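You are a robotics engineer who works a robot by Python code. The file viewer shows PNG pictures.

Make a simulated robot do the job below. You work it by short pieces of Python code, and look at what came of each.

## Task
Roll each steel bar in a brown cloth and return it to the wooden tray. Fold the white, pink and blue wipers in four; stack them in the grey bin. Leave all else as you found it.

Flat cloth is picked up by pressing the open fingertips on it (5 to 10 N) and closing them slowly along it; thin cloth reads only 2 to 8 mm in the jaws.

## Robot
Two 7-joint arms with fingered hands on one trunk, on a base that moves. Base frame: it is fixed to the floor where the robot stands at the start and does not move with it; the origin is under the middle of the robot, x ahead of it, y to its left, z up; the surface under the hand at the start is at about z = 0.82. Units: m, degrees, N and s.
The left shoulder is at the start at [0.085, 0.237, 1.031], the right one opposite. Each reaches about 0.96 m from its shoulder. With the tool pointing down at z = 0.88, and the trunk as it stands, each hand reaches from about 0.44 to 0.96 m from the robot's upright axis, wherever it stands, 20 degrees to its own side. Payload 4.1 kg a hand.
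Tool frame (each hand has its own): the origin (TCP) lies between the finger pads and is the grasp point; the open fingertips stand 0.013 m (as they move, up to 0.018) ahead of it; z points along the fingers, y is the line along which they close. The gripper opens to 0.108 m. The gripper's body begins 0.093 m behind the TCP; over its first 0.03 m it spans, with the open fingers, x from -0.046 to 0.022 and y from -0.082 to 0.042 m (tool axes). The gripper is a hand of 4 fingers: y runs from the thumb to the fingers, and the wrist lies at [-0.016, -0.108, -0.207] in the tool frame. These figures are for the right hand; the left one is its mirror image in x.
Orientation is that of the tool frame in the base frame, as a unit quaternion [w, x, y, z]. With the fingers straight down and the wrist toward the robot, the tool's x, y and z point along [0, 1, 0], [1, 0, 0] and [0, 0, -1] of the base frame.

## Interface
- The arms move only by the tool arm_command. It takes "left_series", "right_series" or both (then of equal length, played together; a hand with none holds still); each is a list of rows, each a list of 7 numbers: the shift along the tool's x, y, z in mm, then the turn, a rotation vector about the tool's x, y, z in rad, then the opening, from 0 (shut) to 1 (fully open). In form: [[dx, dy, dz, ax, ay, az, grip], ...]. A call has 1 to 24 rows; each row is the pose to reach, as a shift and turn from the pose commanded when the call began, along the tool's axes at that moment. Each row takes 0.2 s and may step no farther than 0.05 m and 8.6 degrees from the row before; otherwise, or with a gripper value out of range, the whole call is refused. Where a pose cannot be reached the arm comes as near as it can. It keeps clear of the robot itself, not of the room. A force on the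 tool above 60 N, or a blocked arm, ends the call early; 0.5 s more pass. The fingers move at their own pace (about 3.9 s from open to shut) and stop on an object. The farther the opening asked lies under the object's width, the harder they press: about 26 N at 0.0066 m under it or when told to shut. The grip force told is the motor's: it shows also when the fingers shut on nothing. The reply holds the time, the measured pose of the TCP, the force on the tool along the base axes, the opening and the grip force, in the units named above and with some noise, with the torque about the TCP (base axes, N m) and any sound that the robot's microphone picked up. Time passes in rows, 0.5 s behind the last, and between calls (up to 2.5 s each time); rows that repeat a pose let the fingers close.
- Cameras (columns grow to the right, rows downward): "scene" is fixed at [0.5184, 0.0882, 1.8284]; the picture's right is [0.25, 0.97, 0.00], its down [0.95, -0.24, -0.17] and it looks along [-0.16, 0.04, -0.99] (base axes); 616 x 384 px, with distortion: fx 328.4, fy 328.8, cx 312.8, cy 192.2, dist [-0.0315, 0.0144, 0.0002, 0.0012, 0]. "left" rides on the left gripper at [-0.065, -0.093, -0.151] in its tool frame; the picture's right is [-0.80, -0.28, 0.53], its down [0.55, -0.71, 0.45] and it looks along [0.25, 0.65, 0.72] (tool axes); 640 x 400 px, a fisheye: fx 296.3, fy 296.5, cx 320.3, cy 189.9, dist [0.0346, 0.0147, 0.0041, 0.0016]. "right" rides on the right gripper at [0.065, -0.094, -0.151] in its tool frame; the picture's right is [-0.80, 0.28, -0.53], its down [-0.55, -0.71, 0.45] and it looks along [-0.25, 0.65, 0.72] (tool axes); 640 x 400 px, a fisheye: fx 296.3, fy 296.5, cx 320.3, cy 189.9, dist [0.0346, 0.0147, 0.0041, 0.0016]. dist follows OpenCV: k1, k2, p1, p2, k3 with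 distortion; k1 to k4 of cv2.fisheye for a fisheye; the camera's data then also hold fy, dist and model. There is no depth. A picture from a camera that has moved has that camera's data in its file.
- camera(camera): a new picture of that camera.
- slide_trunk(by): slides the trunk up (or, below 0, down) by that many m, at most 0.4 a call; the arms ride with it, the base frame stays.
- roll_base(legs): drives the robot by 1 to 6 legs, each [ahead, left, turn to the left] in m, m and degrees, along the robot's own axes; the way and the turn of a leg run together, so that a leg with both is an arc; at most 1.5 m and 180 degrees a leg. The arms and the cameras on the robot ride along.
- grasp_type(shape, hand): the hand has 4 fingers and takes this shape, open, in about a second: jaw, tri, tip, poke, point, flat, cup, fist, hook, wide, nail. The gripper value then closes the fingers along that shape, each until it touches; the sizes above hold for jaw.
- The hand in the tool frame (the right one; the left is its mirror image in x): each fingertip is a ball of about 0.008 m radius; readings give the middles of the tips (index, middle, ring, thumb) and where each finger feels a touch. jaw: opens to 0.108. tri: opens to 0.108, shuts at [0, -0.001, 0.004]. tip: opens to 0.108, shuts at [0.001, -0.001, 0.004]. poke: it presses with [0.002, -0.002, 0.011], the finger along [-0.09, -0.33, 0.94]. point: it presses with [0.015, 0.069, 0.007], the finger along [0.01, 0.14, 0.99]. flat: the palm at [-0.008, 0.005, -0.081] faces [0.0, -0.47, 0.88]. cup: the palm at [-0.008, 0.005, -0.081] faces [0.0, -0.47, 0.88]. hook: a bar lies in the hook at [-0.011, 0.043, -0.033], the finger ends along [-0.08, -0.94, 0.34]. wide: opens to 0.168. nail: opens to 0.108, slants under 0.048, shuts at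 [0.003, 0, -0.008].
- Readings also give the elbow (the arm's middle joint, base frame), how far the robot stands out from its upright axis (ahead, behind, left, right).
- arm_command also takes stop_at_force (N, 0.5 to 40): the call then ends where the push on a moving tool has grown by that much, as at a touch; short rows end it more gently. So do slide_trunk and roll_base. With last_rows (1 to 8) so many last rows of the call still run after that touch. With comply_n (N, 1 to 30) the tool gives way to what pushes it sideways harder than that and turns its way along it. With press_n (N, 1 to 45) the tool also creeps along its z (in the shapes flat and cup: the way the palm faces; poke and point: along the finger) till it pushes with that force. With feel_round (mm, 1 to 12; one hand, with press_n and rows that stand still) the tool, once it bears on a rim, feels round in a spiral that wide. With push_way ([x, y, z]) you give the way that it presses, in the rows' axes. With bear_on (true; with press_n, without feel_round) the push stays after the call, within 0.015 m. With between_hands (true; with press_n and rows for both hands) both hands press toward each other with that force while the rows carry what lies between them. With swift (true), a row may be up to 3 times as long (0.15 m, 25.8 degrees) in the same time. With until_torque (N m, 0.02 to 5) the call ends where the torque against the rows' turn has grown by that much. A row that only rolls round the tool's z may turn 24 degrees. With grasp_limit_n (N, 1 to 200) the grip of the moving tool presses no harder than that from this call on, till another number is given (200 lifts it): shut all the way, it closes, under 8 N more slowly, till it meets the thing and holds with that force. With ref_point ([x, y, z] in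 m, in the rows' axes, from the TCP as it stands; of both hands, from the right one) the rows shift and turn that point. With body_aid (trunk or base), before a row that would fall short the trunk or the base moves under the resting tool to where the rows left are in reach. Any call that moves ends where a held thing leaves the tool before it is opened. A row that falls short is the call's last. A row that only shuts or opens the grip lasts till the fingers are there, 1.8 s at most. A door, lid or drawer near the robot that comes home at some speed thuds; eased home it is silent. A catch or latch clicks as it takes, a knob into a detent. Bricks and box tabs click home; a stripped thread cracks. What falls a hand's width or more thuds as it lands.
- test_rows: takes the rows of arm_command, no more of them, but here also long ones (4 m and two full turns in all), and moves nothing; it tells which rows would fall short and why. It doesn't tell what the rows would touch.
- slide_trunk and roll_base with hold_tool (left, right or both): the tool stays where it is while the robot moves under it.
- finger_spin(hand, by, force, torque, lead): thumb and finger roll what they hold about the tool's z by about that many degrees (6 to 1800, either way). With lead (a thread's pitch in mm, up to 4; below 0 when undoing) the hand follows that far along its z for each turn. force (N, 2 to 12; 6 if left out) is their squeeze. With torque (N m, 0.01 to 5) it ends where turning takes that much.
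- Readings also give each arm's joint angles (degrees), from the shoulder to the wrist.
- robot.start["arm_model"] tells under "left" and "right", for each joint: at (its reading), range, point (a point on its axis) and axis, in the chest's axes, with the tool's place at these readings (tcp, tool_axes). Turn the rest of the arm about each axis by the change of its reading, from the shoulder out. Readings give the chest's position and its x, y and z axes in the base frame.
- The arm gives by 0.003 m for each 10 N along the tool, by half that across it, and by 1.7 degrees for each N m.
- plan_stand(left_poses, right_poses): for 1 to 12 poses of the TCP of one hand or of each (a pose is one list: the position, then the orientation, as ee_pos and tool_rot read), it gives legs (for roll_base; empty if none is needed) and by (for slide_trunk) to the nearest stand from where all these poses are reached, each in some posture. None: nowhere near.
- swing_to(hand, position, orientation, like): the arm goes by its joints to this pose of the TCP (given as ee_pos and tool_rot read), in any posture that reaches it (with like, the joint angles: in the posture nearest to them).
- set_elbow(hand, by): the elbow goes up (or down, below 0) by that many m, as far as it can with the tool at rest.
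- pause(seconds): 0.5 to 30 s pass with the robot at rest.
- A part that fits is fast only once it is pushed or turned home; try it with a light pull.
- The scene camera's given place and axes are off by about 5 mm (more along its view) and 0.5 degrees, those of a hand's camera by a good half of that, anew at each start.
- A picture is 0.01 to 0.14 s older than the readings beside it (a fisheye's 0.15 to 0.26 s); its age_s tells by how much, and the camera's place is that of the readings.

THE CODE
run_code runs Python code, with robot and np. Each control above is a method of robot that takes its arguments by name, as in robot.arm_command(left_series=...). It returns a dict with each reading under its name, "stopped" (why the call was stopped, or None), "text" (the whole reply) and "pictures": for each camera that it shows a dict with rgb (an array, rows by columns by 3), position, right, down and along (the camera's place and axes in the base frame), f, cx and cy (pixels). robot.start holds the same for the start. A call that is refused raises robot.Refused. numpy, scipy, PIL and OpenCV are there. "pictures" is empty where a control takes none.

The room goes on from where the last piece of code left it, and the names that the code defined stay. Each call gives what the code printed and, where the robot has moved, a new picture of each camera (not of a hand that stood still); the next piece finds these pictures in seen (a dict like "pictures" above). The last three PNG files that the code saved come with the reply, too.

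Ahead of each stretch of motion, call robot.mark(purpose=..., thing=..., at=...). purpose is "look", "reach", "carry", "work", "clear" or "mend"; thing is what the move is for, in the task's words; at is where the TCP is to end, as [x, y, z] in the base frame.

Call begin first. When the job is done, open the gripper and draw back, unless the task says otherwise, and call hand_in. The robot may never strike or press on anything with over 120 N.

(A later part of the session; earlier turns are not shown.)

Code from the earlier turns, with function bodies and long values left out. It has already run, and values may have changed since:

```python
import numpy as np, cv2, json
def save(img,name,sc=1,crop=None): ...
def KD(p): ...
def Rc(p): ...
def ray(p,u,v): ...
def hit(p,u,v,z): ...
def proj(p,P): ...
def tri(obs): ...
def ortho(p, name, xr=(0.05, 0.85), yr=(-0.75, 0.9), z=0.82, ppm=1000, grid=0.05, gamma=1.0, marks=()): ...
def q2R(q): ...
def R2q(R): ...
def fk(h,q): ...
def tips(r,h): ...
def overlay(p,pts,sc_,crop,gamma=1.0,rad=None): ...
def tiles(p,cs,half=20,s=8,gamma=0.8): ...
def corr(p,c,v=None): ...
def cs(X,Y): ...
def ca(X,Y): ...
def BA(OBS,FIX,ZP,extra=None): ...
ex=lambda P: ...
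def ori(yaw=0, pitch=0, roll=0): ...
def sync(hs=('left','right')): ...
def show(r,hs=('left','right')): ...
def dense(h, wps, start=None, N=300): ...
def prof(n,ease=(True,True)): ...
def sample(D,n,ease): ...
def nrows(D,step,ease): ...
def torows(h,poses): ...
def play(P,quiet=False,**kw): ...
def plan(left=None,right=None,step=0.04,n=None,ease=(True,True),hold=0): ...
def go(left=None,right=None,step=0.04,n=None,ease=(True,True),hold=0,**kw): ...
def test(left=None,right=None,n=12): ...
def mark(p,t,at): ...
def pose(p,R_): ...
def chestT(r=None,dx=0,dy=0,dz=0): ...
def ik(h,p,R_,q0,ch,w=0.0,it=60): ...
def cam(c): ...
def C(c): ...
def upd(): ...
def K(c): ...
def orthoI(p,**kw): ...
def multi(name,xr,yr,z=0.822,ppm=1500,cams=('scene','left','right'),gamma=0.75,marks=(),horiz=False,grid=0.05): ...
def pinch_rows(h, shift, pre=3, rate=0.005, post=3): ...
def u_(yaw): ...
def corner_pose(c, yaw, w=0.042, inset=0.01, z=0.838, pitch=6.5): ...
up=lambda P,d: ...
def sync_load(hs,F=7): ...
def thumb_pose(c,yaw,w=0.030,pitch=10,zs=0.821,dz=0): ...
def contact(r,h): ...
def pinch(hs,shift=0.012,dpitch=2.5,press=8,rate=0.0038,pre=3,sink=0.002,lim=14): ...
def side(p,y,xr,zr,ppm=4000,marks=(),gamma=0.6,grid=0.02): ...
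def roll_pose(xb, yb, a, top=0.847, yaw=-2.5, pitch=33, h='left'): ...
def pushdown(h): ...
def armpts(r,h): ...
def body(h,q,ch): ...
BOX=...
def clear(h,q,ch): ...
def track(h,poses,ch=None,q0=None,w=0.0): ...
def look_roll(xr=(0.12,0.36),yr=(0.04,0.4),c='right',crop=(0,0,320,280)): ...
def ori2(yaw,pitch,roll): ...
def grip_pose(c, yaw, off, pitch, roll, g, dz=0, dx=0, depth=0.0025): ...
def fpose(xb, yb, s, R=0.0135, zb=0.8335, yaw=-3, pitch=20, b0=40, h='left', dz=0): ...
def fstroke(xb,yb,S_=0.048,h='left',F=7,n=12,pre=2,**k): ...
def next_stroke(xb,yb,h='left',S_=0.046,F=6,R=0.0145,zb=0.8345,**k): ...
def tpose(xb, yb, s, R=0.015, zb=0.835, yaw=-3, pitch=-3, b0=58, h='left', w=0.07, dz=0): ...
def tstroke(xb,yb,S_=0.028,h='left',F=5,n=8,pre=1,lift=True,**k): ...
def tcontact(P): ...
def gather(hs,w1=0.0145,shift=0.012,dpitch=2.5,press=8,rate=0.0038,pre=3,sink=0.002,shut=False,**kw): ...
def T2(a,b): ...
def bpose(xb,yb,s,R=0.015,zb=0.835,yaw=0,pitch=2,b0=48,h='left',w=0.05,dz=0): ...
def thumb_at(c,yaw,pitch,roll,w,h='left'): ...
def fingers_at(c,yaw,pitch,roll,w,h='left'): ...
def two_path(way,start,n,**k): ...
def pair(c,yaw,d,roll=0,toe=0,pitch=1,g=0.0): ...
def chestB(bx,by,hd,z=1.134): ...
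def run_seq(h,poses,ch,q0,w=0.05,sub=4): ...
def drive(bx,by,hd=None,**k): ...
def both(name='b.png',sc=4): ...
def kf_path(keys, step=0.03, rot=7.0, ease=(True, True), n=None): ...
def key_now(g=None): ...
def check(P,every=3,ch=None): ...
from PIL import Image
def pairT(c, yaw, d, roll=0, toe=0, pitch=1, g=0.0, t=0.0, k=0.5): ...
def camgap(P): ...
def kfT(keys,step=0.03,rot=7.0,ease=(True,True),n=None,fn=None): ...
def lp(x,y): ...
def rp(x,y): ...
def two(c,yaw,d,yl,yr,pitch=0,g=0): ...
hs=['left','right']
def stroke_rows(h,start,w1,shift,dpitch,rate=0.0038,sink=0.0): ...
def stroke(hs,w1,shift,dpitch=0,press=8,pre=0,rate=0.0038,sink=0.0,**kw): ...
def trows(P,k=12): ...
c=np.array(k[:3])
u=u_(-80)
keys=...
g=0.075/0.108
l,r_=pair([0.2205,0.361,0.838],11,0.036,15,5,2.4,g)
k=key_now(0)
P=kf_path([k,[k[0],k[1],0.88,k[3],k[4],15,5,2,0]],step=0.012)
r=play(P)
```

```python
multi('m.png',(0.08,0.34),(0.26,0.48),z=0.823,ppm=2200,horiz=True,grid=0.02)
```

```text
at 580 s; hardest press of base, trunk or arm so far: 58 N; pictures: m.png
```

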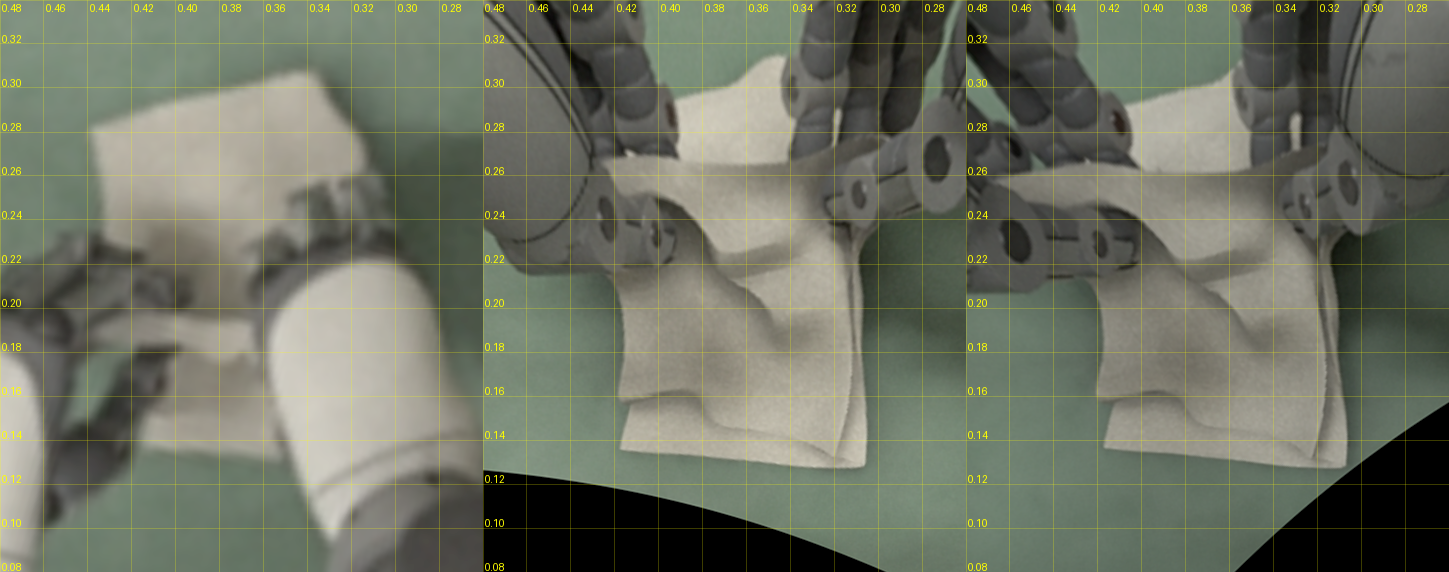

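```python
k=key_now(0)
P=kf_path([k,[0.205,0.36,0.93,10,0.0365,15,5,1,0],[0.17,0.358,0.985,8,0.037,15,5,0,0]],step=0.018); print(camgap(P)); check(P)
mark('carry','white wiper',P['right'][-1][0])
r=play(P); both()
```

```text
0.03910585787215148
left err 0.0000 margin [(24, 3), (19, 3), (16, 3), (16, 3)] clear 0.146 [ 72.  50. -63. 128.  49. -85. 100.]
right err 0.0000 margin [(9, 7), (16, 7), (23, 7), (27, 7)] clear 0.214 [ 106.   55.  -99.  102.  -98.   40. -110.]
t 581.8 stopped: None | base [-0.441, 0.3558, -0.9] chest z 1.1337
  left [0.1648, 0.3949, 0.9823] yaw/pitch/roll [  3.4  -0.  -15.2] F [2.8, -1.8, 0.1] T [-0.34, 0.2, -0.3] w 0.0052 gf 13.9 elb [-0.021, 0.774, 1.069] q [65.3, 45.3, -55.5, 127.9, 46.0, -91.7, 95.6]
  right [0.174, 0.3222, 0.9822] yaw/pitch/roll [12.8 -0.5 15. ] F [-1.2, 4.8, -1.6] T [-0.08, -0.08, -0.03] w 0.007 gf 13.7 elb [-0.06, -0.002, 1.372] q [121.0, 48.9, -121.9, 101.3, -89.2, 24.4, -107.9]
  * left joints allow a turn about the tool's z of [250.0, -60.0]
  * right joints allow a turn about the tool's z of [360.0, -30.0]
  * hardest press of base, trunk or arm so far 58 N
  * stops so far 1
at 583 s; hardest press of base, trunk or arm so far: 58 N; pictures: scene, right, left, b.png
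```

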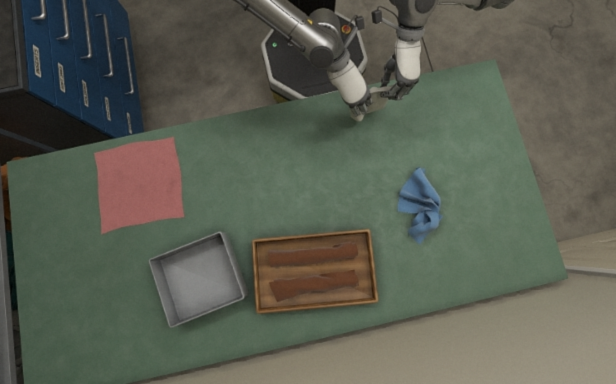

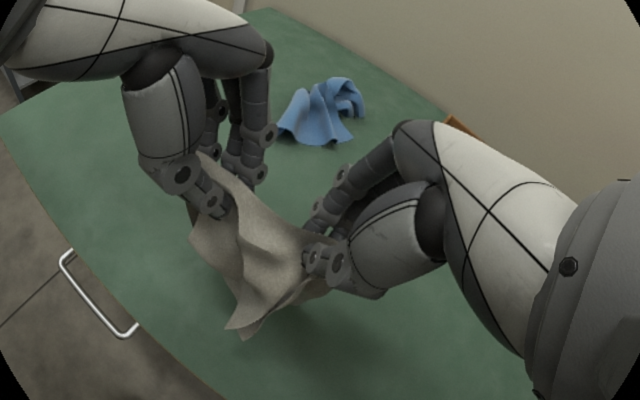

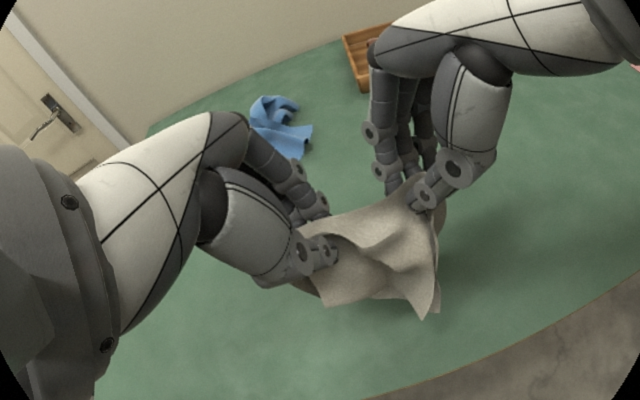

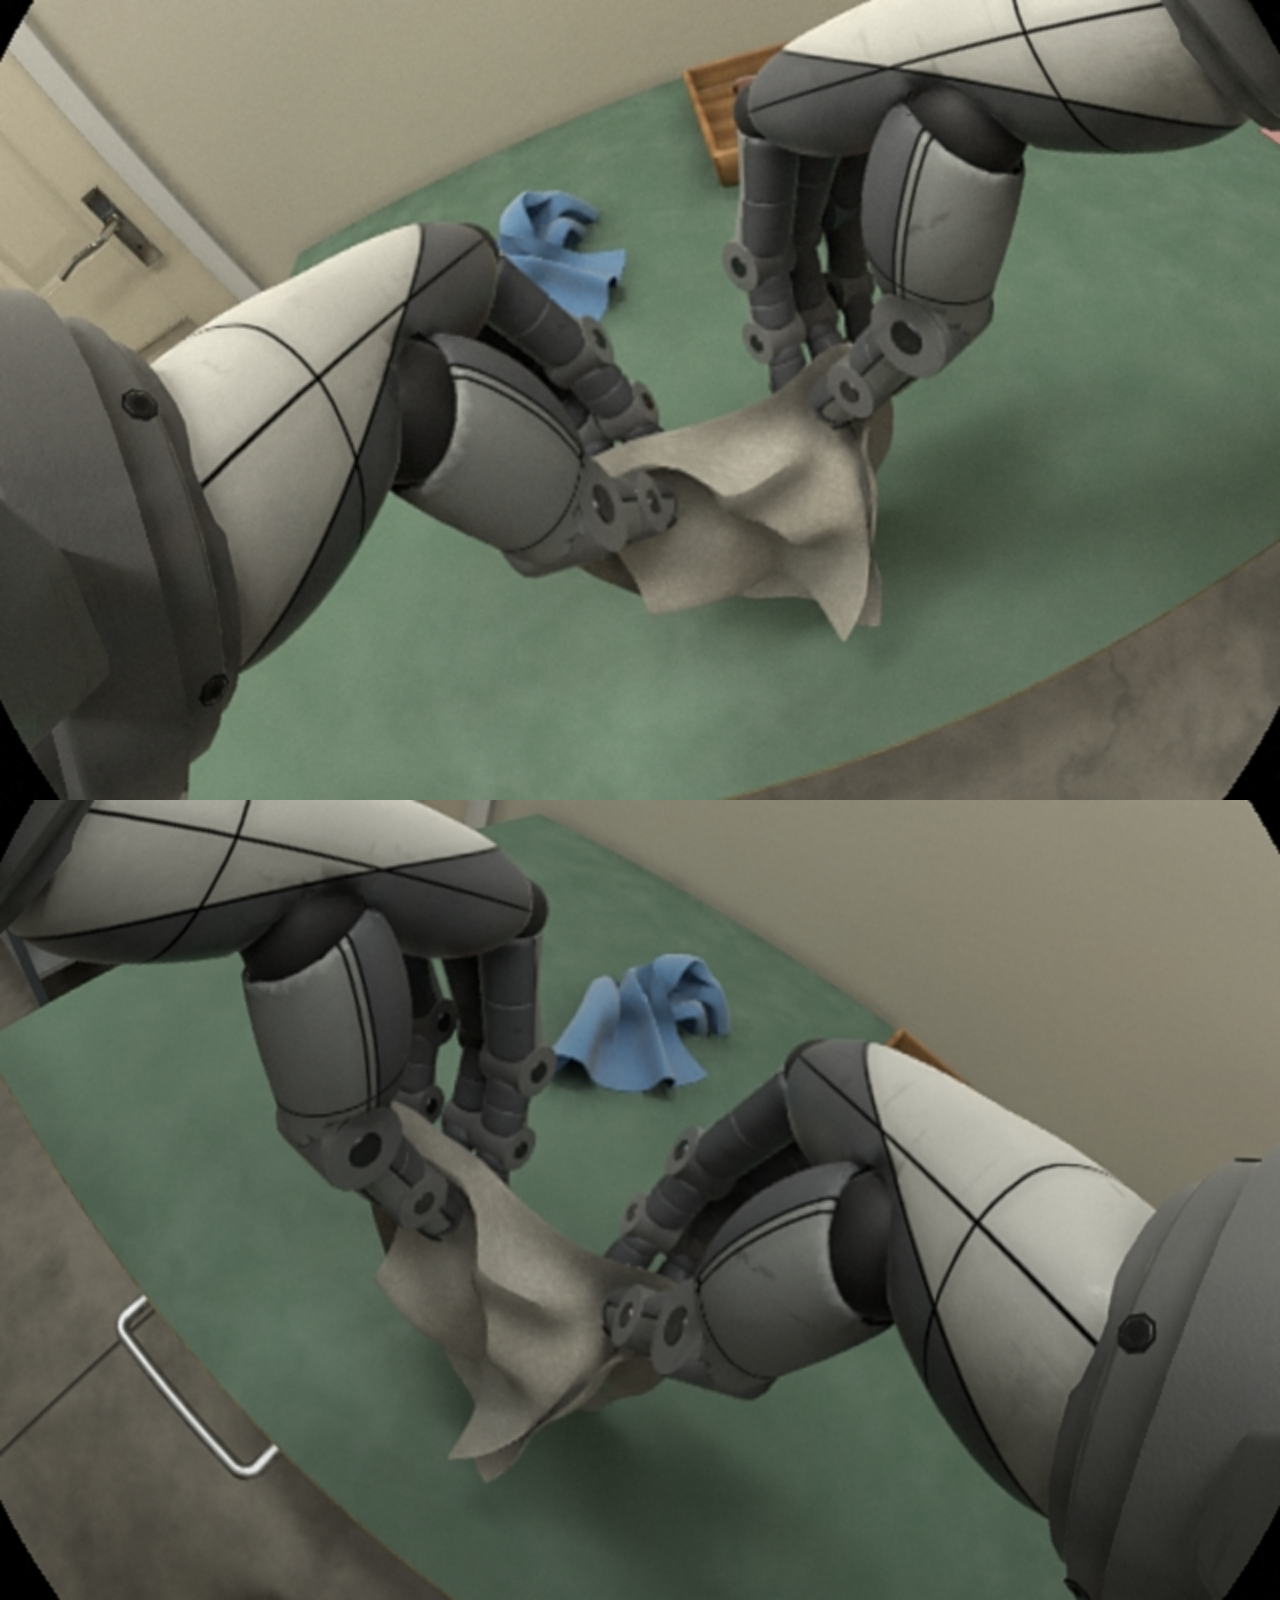

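```python
Image.fromarray(overlay(K('scene'),[],9,(140,222,255,337),0.8)).save('a.png')
```

```text
at 583 s; hardest press of base, trunk or arm so far: 58 N; pictures: a.png
```

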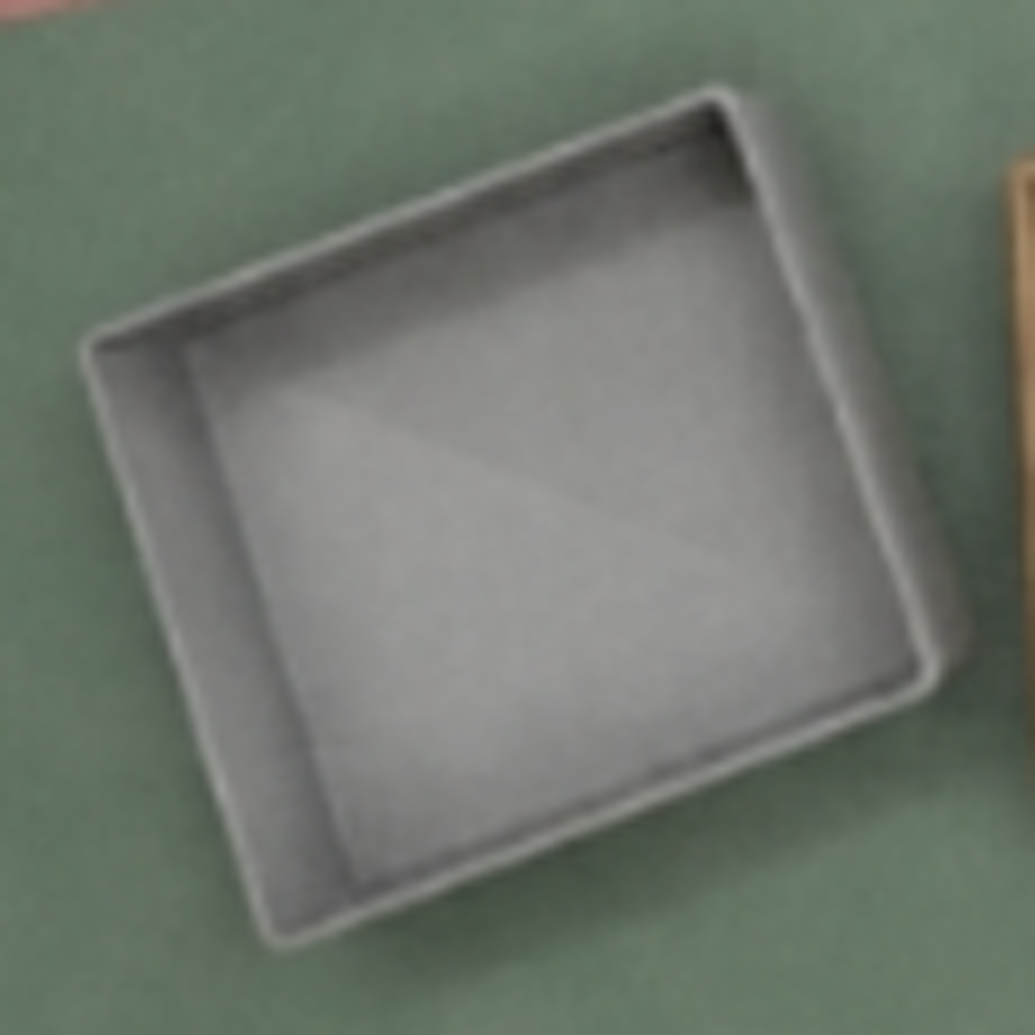

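```python
Sx=K('scene')
def sp(x,y,z): return hit(Sx,140+x/9-.5,222+y/9-.5,z).round(4)
rim=np.array([sp(x,y,0.905) for x,y in [(722,92),(84,348),(277,945),(940,678)]]); print(rim)
print('floor',[sp(x,y,0.824) for x,y in [(190,345),(357,895)]])
bc=rim.mean(0); ub=((rim[2]-rim[1])+(rim[3]-rim[0]))/2; print(bc,np.linalg.norm(ub),np.degrees(np.arctan2(ub[1],ub[0])),np.linalg.norm(rim[0]-rim[1]))
print(BOX)
```

```text
[[ 0.4283 -0.1459  0.905 ]
 [ 0.4567 -0.3531  0.905 ]
 [ 0.6434 -0.3282  0.905 ]
 [ 0.6163 -0.1187  0.905 ]]
floor [array([ 0.4589, -0.3571,  0.824 ]), array([ 0.6453, -0.3365,  0.824 ])]
[ 0.536175 -0.236475  0.905   ] 0.1891523856577019 7.9159135219612 0.20913727549148192
{'table': ((0.05, -0.8, 0.0), (0.82, 0.85, 0.82)), 'tray': ((0.47, -0.1, 0.8), (0.73, 0.27, 0.86)), 'bin': ((0.42, -0.36, 0.8), (0.65, -0.11, 0.91)), 'wall': ((0.78, -2, 0), (2, 2, 3)), 'cab': ((-1.2, -1.5, 0), (-0.15, -0.62, 0.95))}
at 583 s; hardest press of base, trunk or arm so far: 58 N; pictures: none, as the robot has not moved
```

```python
BC=np.array([0.536,-0.238,0]); BY=7.9
def bk(s,t,z,d=0.0355,roll=15,toe=5,pitch=0,g=0,yaw=BY): return [*(BC+u_(BY)*s+u_(BY+90)*t+[0,0,z]),yaw,d,roll,toe,pitch,g]
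def bin_keys(z0=0.0,t=-0.007,d=0.0355,roll=15):
    return [bk(-0.135,t,0.975,d,roll),bk(-0.092,t,0.955,d,roll),bk(-0.05,t,0.935,d,roll),bk(-0.012,t,0.903+z0*0.3,d,roll,pitch=-2),bk(0.015,t,0.878+z0*0.7,d,roll,pitch=-5),bk(0.033,t,0.864+z0,d,roll,pitch=-7)]
for bx,by,hd in [(-0.24,-0.235,-0.9),(-0.2,-0.235,-0.9)]:
    ch=chestB(bx,by,hd)
    k=key_now(0); k[0]+=bx+0.441; k[1]+=by-0.356
    P=kf_path([k]+bin_keys(),step=0.02); print(bx,np.round(k,3),len(P['left']),camgap(P)); check(P,ch=ch)
```

```text
-0.24 [ 0.371 -0.233  0.985  8.     0.037 15.     5.     0.     0.   ] 15 0.04008389706315587
left err 0.0000 margin [(20, 3), (28, 3), (38, 5), (46, 5), (49, 7), (49, 7)] clear 0.095 [ 72.  32. -67.  75.  57. -61.  69.]
right err 0.0000 margin [(15, 7), (19, 7), (22, 7), (18, 6), (4, 6), (4, 6)] clear 0.105 [  81.   28.  -80.   38.  -77.   48. -168.]
-0.2 [ 0.411 -0.233  0.985  8.     0.037 15.     5.     0.     0.   ] 14 0.04008389706315587
left err 0.0000 margin [(17, 3), (23, 3), (33, 3), (44, 5), (50, 5)] clear 0.091 [ 70.  36. -68.  87.  54. -64.  76.]
right err 0.0000 margin [(15, 7), (18, 7), (20, 7), (22, 6), (16, 6)] clear 0.105 [  83.   35.  -87.   54.  -79.   44. -156.]
at 583 s; hardest press of base, trunk or arm so far: 58 N; pictures: none, as the robot has not moved
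```

```python
k=key_now(0); k2=list(k); k2[0]-=0.015; k2[4]=0.0352; k2[5]=15.5
mark('carry','white wiper',[0.385,-0.255,0.985])
r=play(kf_path([k,k2],n=2))
r=drive(-0.205,-0.26,3.0)
print(np.round(key_now(0),3))
both()
```

```text
t 583.7 stopped: None | base [-0.441, 0.3558, -0.9] chest z 1.1337
  left [0.1505, 0.3937, 0.9823] yaw/pitch/roll [  3.4  -0.1 -15.6] F [1.1, 2.5, 1.0] T [-0.46, 0.17, -0.24] w 0.0046 gf 6.2 elb [-0.023, 0.776, 1.066] q [64.7, 45.5, -55.2, 130.4, 46.0, -93.0, 97.3]
  right [0.1588, 0.3229, 0.9821] yaw/pitch/roll [12.7 -0.3 15.4] F [-0.4, -0.3, -0.6] T [0.32, -0.13, -0.24] w 0.005 gf 6.2 elb [-0.064, -0.002, 1.379] q [122.3, 49.2, -122.2, 104.3, -93.3, 24.2, -102.3]
  * left joints allow a turn about the tool's z of [260.0, -60.0]
  * right joints allow a turn about the tool's z of [360.0, -10.0]
  * hardest press of base, trunk or arm so far 58 N
  * stops so far 1
t 588.4 stopped: None | base [-0.2106, -0.2531, 2.4] chest z 1.1337
  left [0.3822, -0.1829, 0.9825] yaw/pitch/roll [  6.8  -0.3 -15.6] F [-0.1, 2.7, -0.3] T [-0.61, -0.1, -0.25] w 0.0048 gf 5.9 elb [0.186, 0.188, 1.066] q [64.8, 45.4, -55.2, 130.4, 46.0, -93.1, 97.3]
  right [0.3948, -0.2522, 0.9821] yaw/pitch/roll [16.3 -0.3 15.4] F [-0.6, 0.6, -1.8] T [0.16, -0.25, -0.1] w 0.0058 gf 6.4 elb [0.192, -0.591, 1.379] q [122.4, 49.2, -122.2, 104.4, -93.2, 24.3, -102.4]
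  * hardest press of base, trunk or arm so far 58 N
  * stops so far 1
[ 0.388 -0.218  0.982 10.305  0.035 15.509  4.727 -0.313  0.   ]
at 590 s; hardest press of base, trunk or arm so far: 58 N; pictures: scene, right, left, b.png
```

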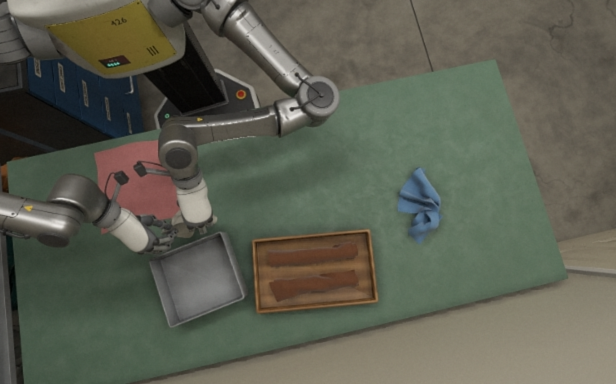

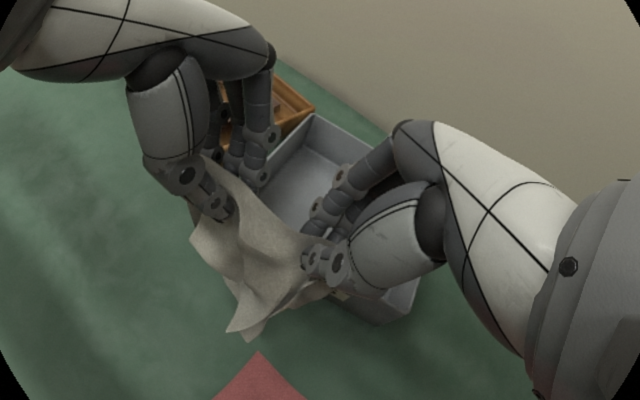

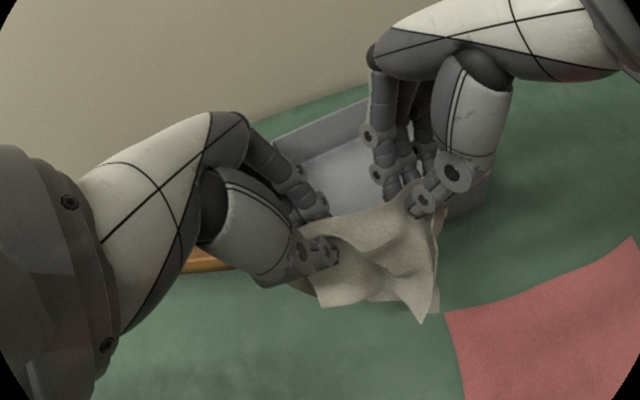

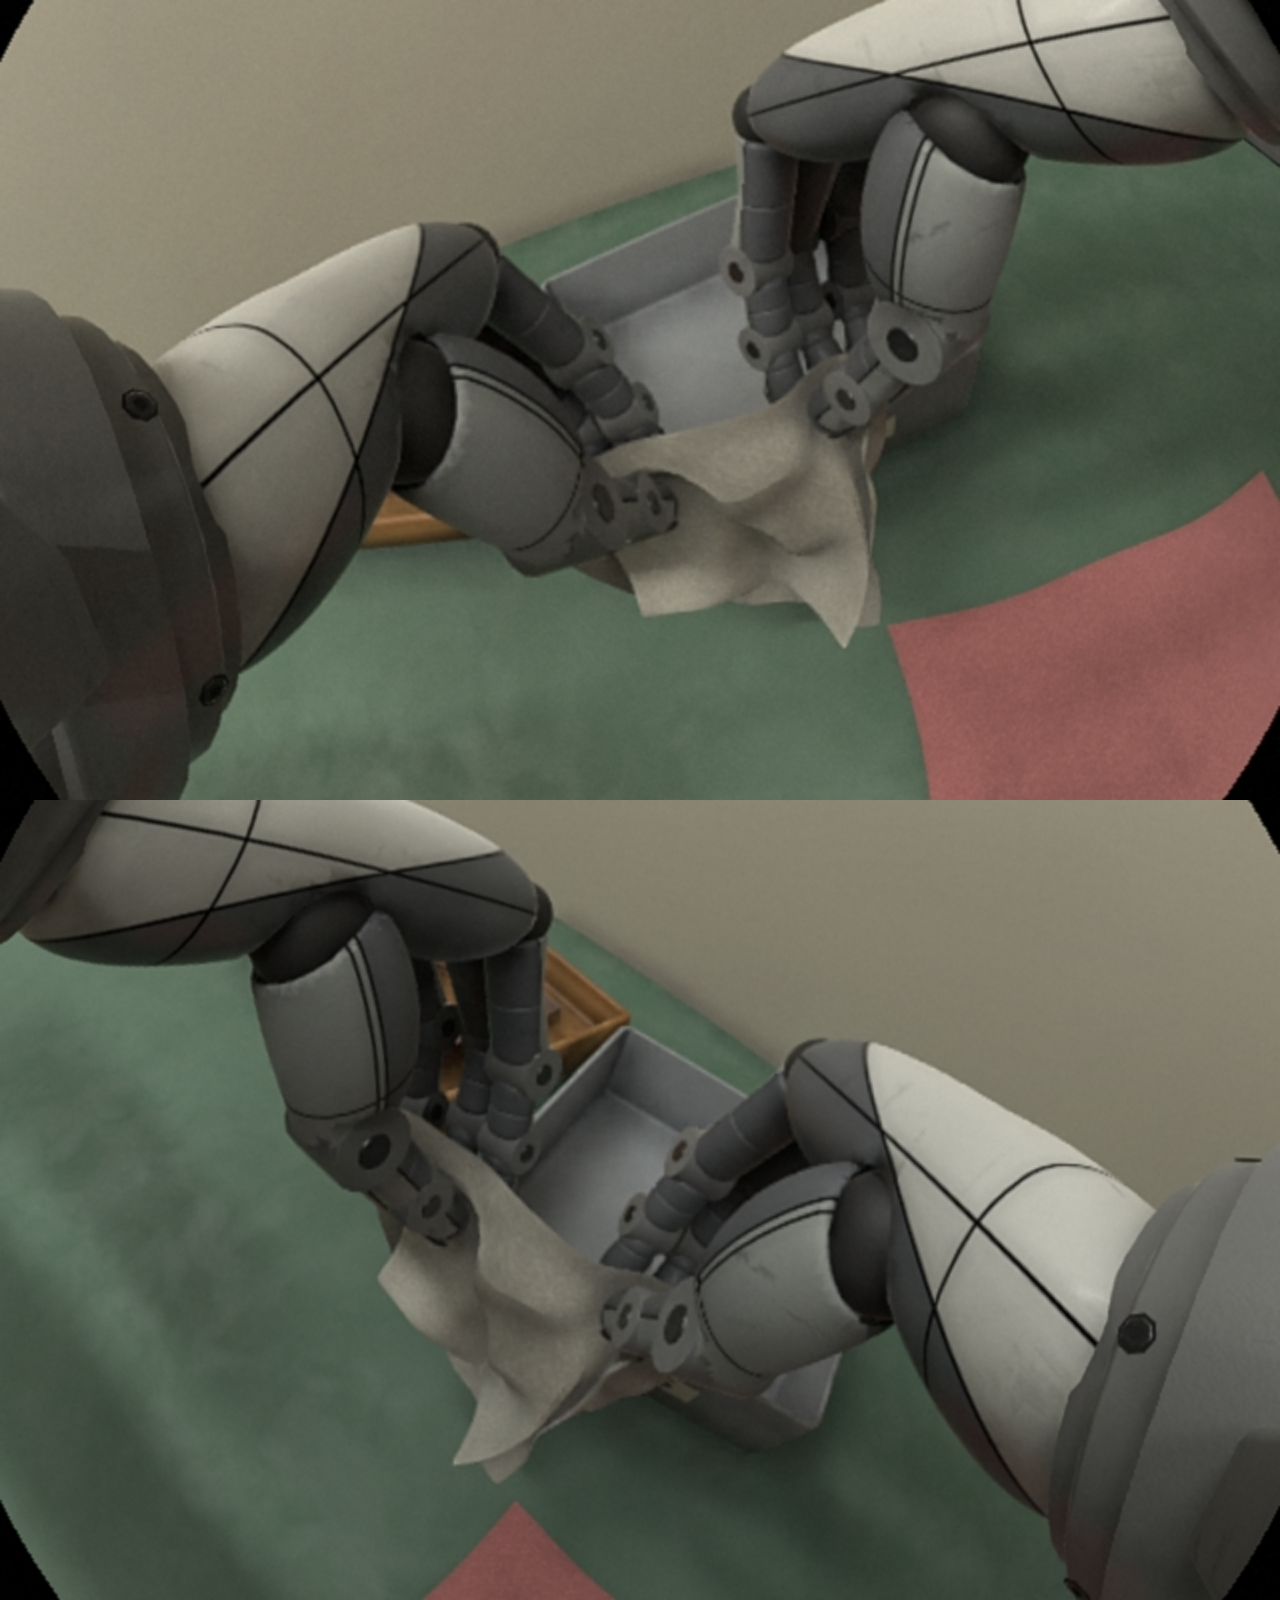

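```python
L,R_=K('left'),K('right')
def lp(x,y): return (L,x/2-.5,y/2-.5)
def rp(x,y): return (R_,x/2-.5,(y-800)/2-.5)
print('far-left rim',tri([lp(546,286),rp(626,1026),(Sx,140+940/9-.5,222+678/9-.5)]))
print('near-right rim',tri([rp(815,1428),(Sx,140+84/9-.5,222+348/9-.5)]))
print('far-left floor',hit(*rp(603,1087),0.824))
k=key_now(0)
P=kf_path([k]+bin_keys(d=0.0352,roll=15.5),step=0.017); print(len(P['left']),camgap(P)); check(P); trows(P)
```

```text
far-left rim (array([ 0.61886933, -0.12404859,  0.88756127]), [0.0023, 0.0025, 0.0016])
near-right rim (array([ 0.45536811, -0.36387764,  0.88439377]), [0.0008, 0.0008])
far-left floor [ 0.62172853 -0.1236561   0.824     ]
17 0.04173339235899057
left err 0.0000 margin [(15, 3), (21, 3), (29, 3), (39, 3), (49, 5), (50, 7)] clear 0.093 [ 72.  33. -69.  83.  56. -62.  73.]
right err 0.0000 margin [(16, 7), (20, 7), (21, 7), (22, 7), (25, 6), (19, 6)] clear 0.105 [  83.   38.  -87.   57.  -80.   44. -153.]
every row is in reach
left fingertips at the last pose, as now bent (base frame): [[0.576, -0.214, 0.861], [0.575, -0.196, 0.856], [0.569, -0.178, 0.855], [0.557, -0.207, 0.862]]
right fingertips at the last pose, as now bent (base frame): [[0.584, -0.264, 0.861], [0.587, -0.28, 0.857], [0.593, -0.298, 0.857], [0.57, -0.274, 0.863]]
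at 591 s; hardest press of base, trunk or arm so far: 58 N; pictures: scene
```

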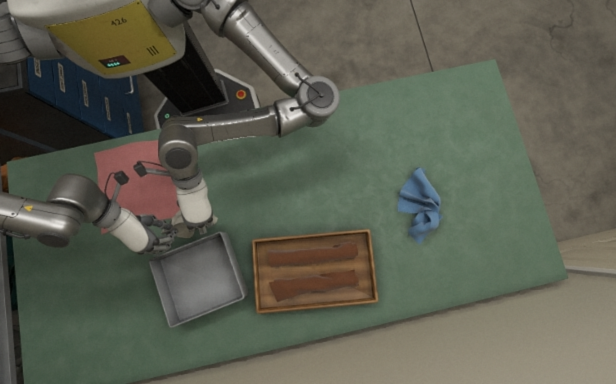

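```python
rim=np.array([sp(x,y,0.886) for x,y in [(722,92),(84,348),(277,945),(940,678)]]); BC=rim.mean(0)*[1,1,0]; print(rim,BC)
def bin_keys(z0=0.0,t=-0.007,d=0.0355,roll=15):
    return [bk(-0.135,t,0.965,d,roll),bk(-0.092,t,0.943,d,roll),bk(-0.05,t,0.922,d,roll),bk(-0.012,t,0.895+z0*0.3,d,roll,pitch=-2),bk(0.016,t,0.873+z0*0.7,d,roll,pitch=-5),bk(0.036,t,0.861+z0,d,roll,pitch=-7)]
P=kf_path([k]+bin_keys(d=0.0352,roll=15.5),step=0.016)
mark('carry','white wiper',P['right'][-1][0])
r=play(P); both(); multi('m.png',(0.40,0.68),(-0.38,-0.10),z=0.83,ppm=1800,horiz=True)
```

```text
[[ 0.4264 -0.1508  0.886 ]
 [ 0.4554 -0.3622  0.886 ]
 [ 0.646  -0.3368  0.886 ]
 [ 0.6183 -0.1229  0.886 ]] [ 0.536525 -0.243175  0.      ]
t 596.1 stopped: None | base [-0.2106, -0.2531, 2.4] chest z 1.1347
  left [0.5682, -0.2093, 0.8612] yaw/pitch/roll [  3.1  -7.  -15.5] F [1.8, 3.8, 0.0] T [-0.81, 0.16, -0.28] w 0.0011 gf 5.8 elb [0.224, 0.09, 1.041] q [67.9, 29.6, -61.7, 81.1, 51.4, -66.2, 69.1]
  right [0.5793, -0.2796, 0.861] yaw/pitch/roll [12.8 -7.  15.6] F [-1.4, 1.1, -1.8] T [0.04, -0.25, -0.09] w 0.0016 gf 6.4 elb [0.269, -0.573, 1.179] q [89.8, 38.0, -104.6, 56.8, -63.0, 34.7, -157.7]
  * right_touch [None, [-0.0105, 0.0514, -0.0378], None, None]
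  * left joints allow a turn about the tool's z of [80.0, -40.0]
  * right joints allow a turn about the tool's z of [80.0, 0.0]
  * hardest press of base, trunk or arm so far 58 N
  * stops so far 1
at 596 s; hardest press of base, trunk or arm so far: 58 N; pictures: scene, right, left, b.png, m.png
```

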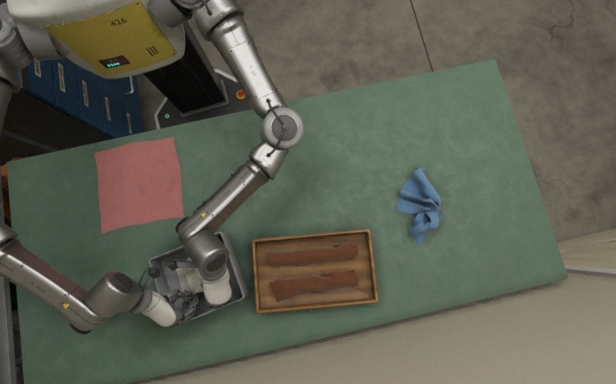

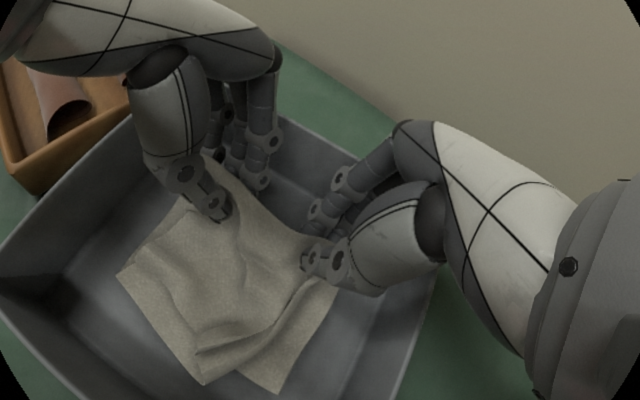

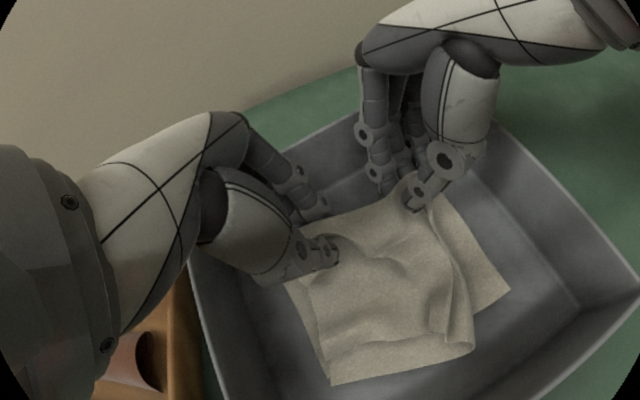

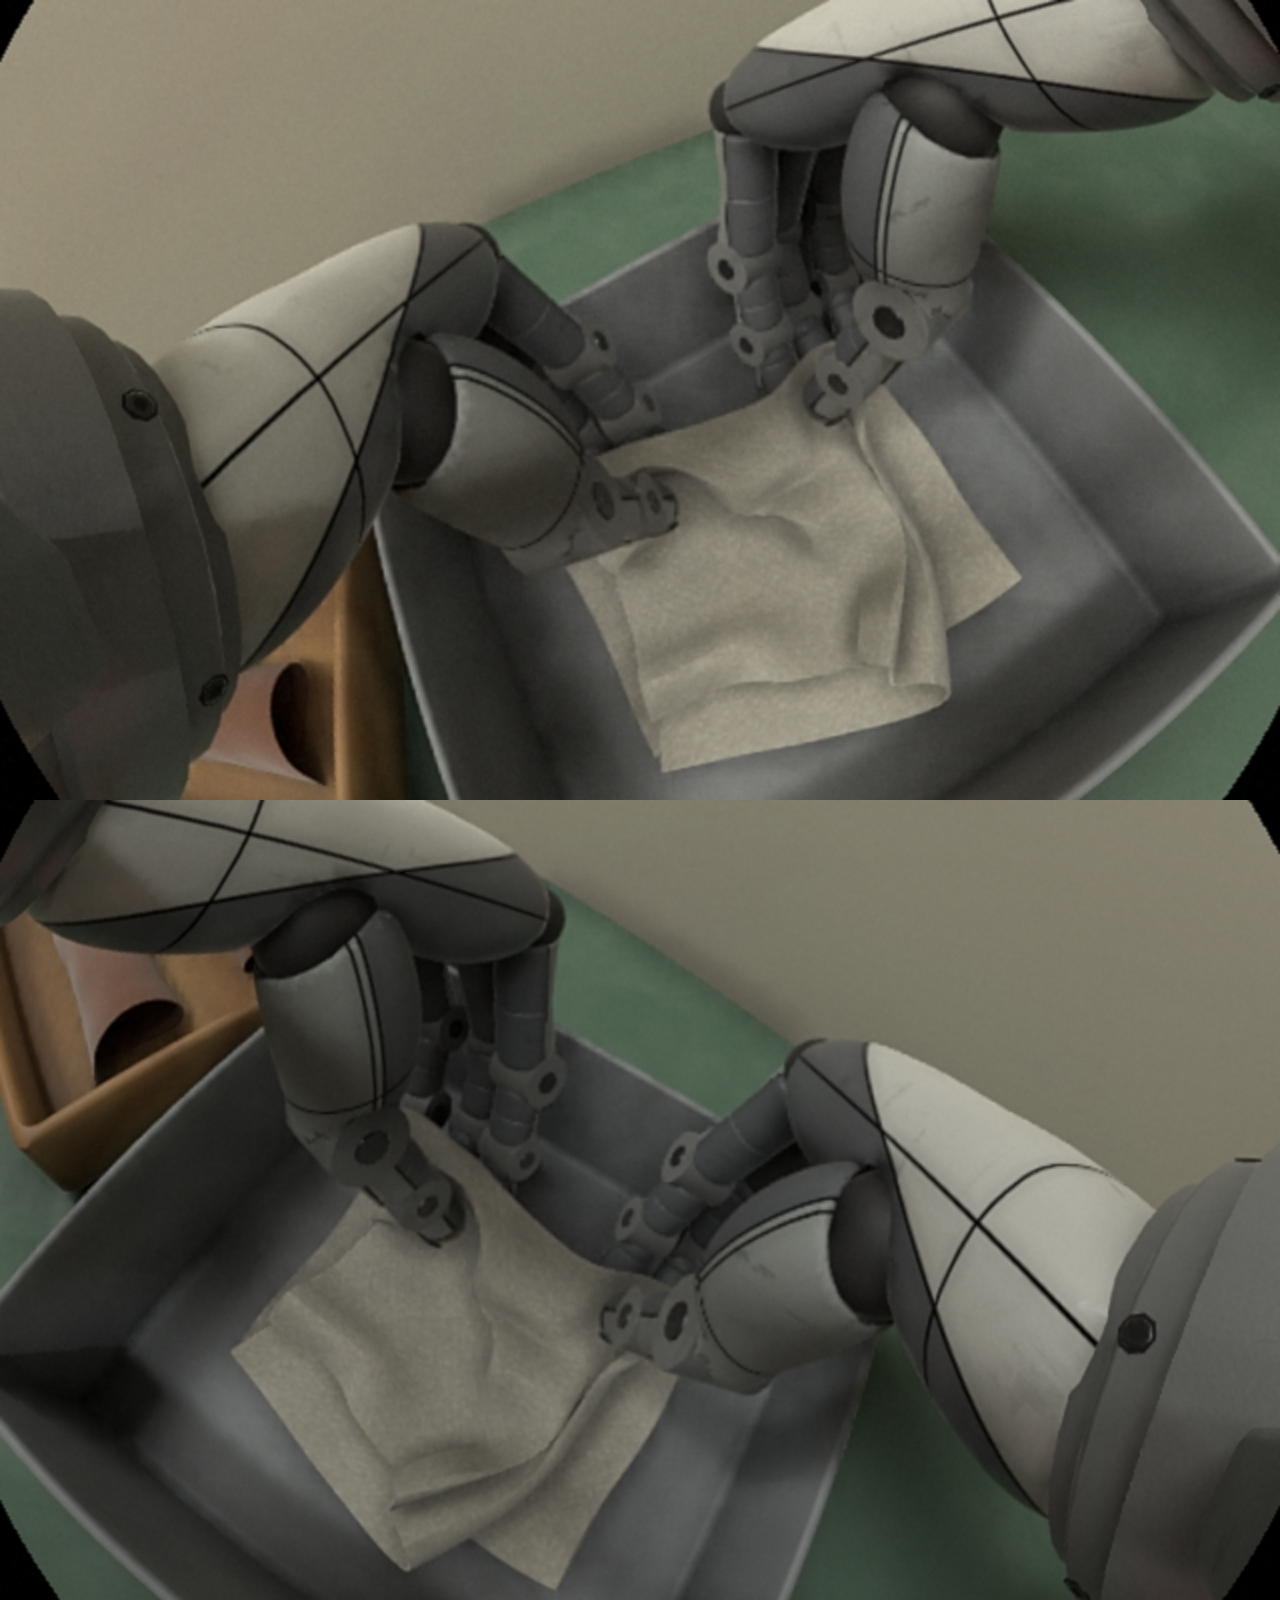

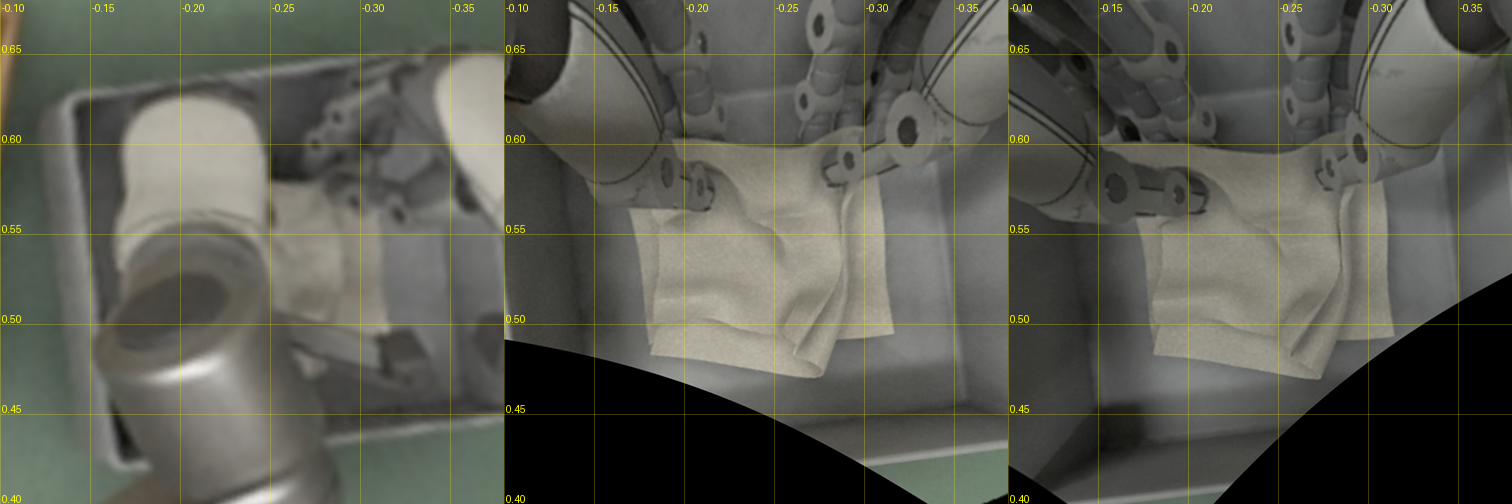

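```python
t=-0.007
keys=[key_now(0),bk(0.029,t,0.853,0.0355,15.5,pitch=-4,g=0.13),bk(0.025,t,0.852,0.036,15.5,pitch=-3,g=0.27),bk(0.028,t,0.875,0.036,15.5,pitch=-3,g=0.33),bk(0.022,t,0.93,0.038,15,pitch=-2,g=0.4),bk(-0.03,t,0.965,0.05,10,pitch=0,g=0.45),bk(-0.13,t,0.965,0.075,4,2,pitch=0,g=0.5)]
P=kf_path(keys,step=0.028); print(len(P['left']),camgap(P)); check(P)
mark('clear','white wiper',P['right'][-1][0])
r=play(P); both(); multi('m.png',(0.40,0.68),(-0.38,-0.10),z=0.83,ppm=1800,horiz=True)
```

```text
16 0.040914949903447274
left err 0.0000 margin [(49, 5), (49, 5), (43, 5), (32, 5), (21, 3), (19, 3)] clear 0.075 [ 79.  45. -72. 125.  51. -91. 100.]
right err 0.0000 margin [(18, 7), (22, 7), (25, 7), (30, 7), (36, 3), (37, 3)] clear 0.09 [ 102.   61.  -95.  107. -108.   54. -109.]
t 599.9 stopped: None | base [-0.2106, -0.2531, 2.4] chest z 1.1338
  left [0.3981, -0.1933, 0.9646] yaw/pitch/roll [ 6.1 -0.1 -4.1] F [0.6, 1.6, -0.6] T [-0.34, 0.06, -0.08] w 0.0508 gf 0.1 elb [0.212, 0.15, 1.087] q [71.1, 40.6, -62.5, 124.1, 46.4, -98.6, 93.8]
  right [0.4205, -0.3425, 0.9657] yaw/pitch/roll [10.3  0.2  4.1] F [0.3, 0.9, 0.2] T [-0.05, 0.09, -0.17] w 0.0508 gf 0.1 elb [0.181, -0.615, 1.381] q [122.9, 53.1, -125.7, 105.5, -100.7, 33.4, -101.1]
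  * left joints allow a turn about the tool's z of [250.0, -50.0]
  * right joints allow a turn about the tool's z of [360.0, -20.0]
  * hardest press of base, trunk or arm so far 58 N
  * stops so far 1
at 600 s; hardest press of base, trunk or arm so far: 58 N; pictures: scene, right, left, b.png, m.png
```

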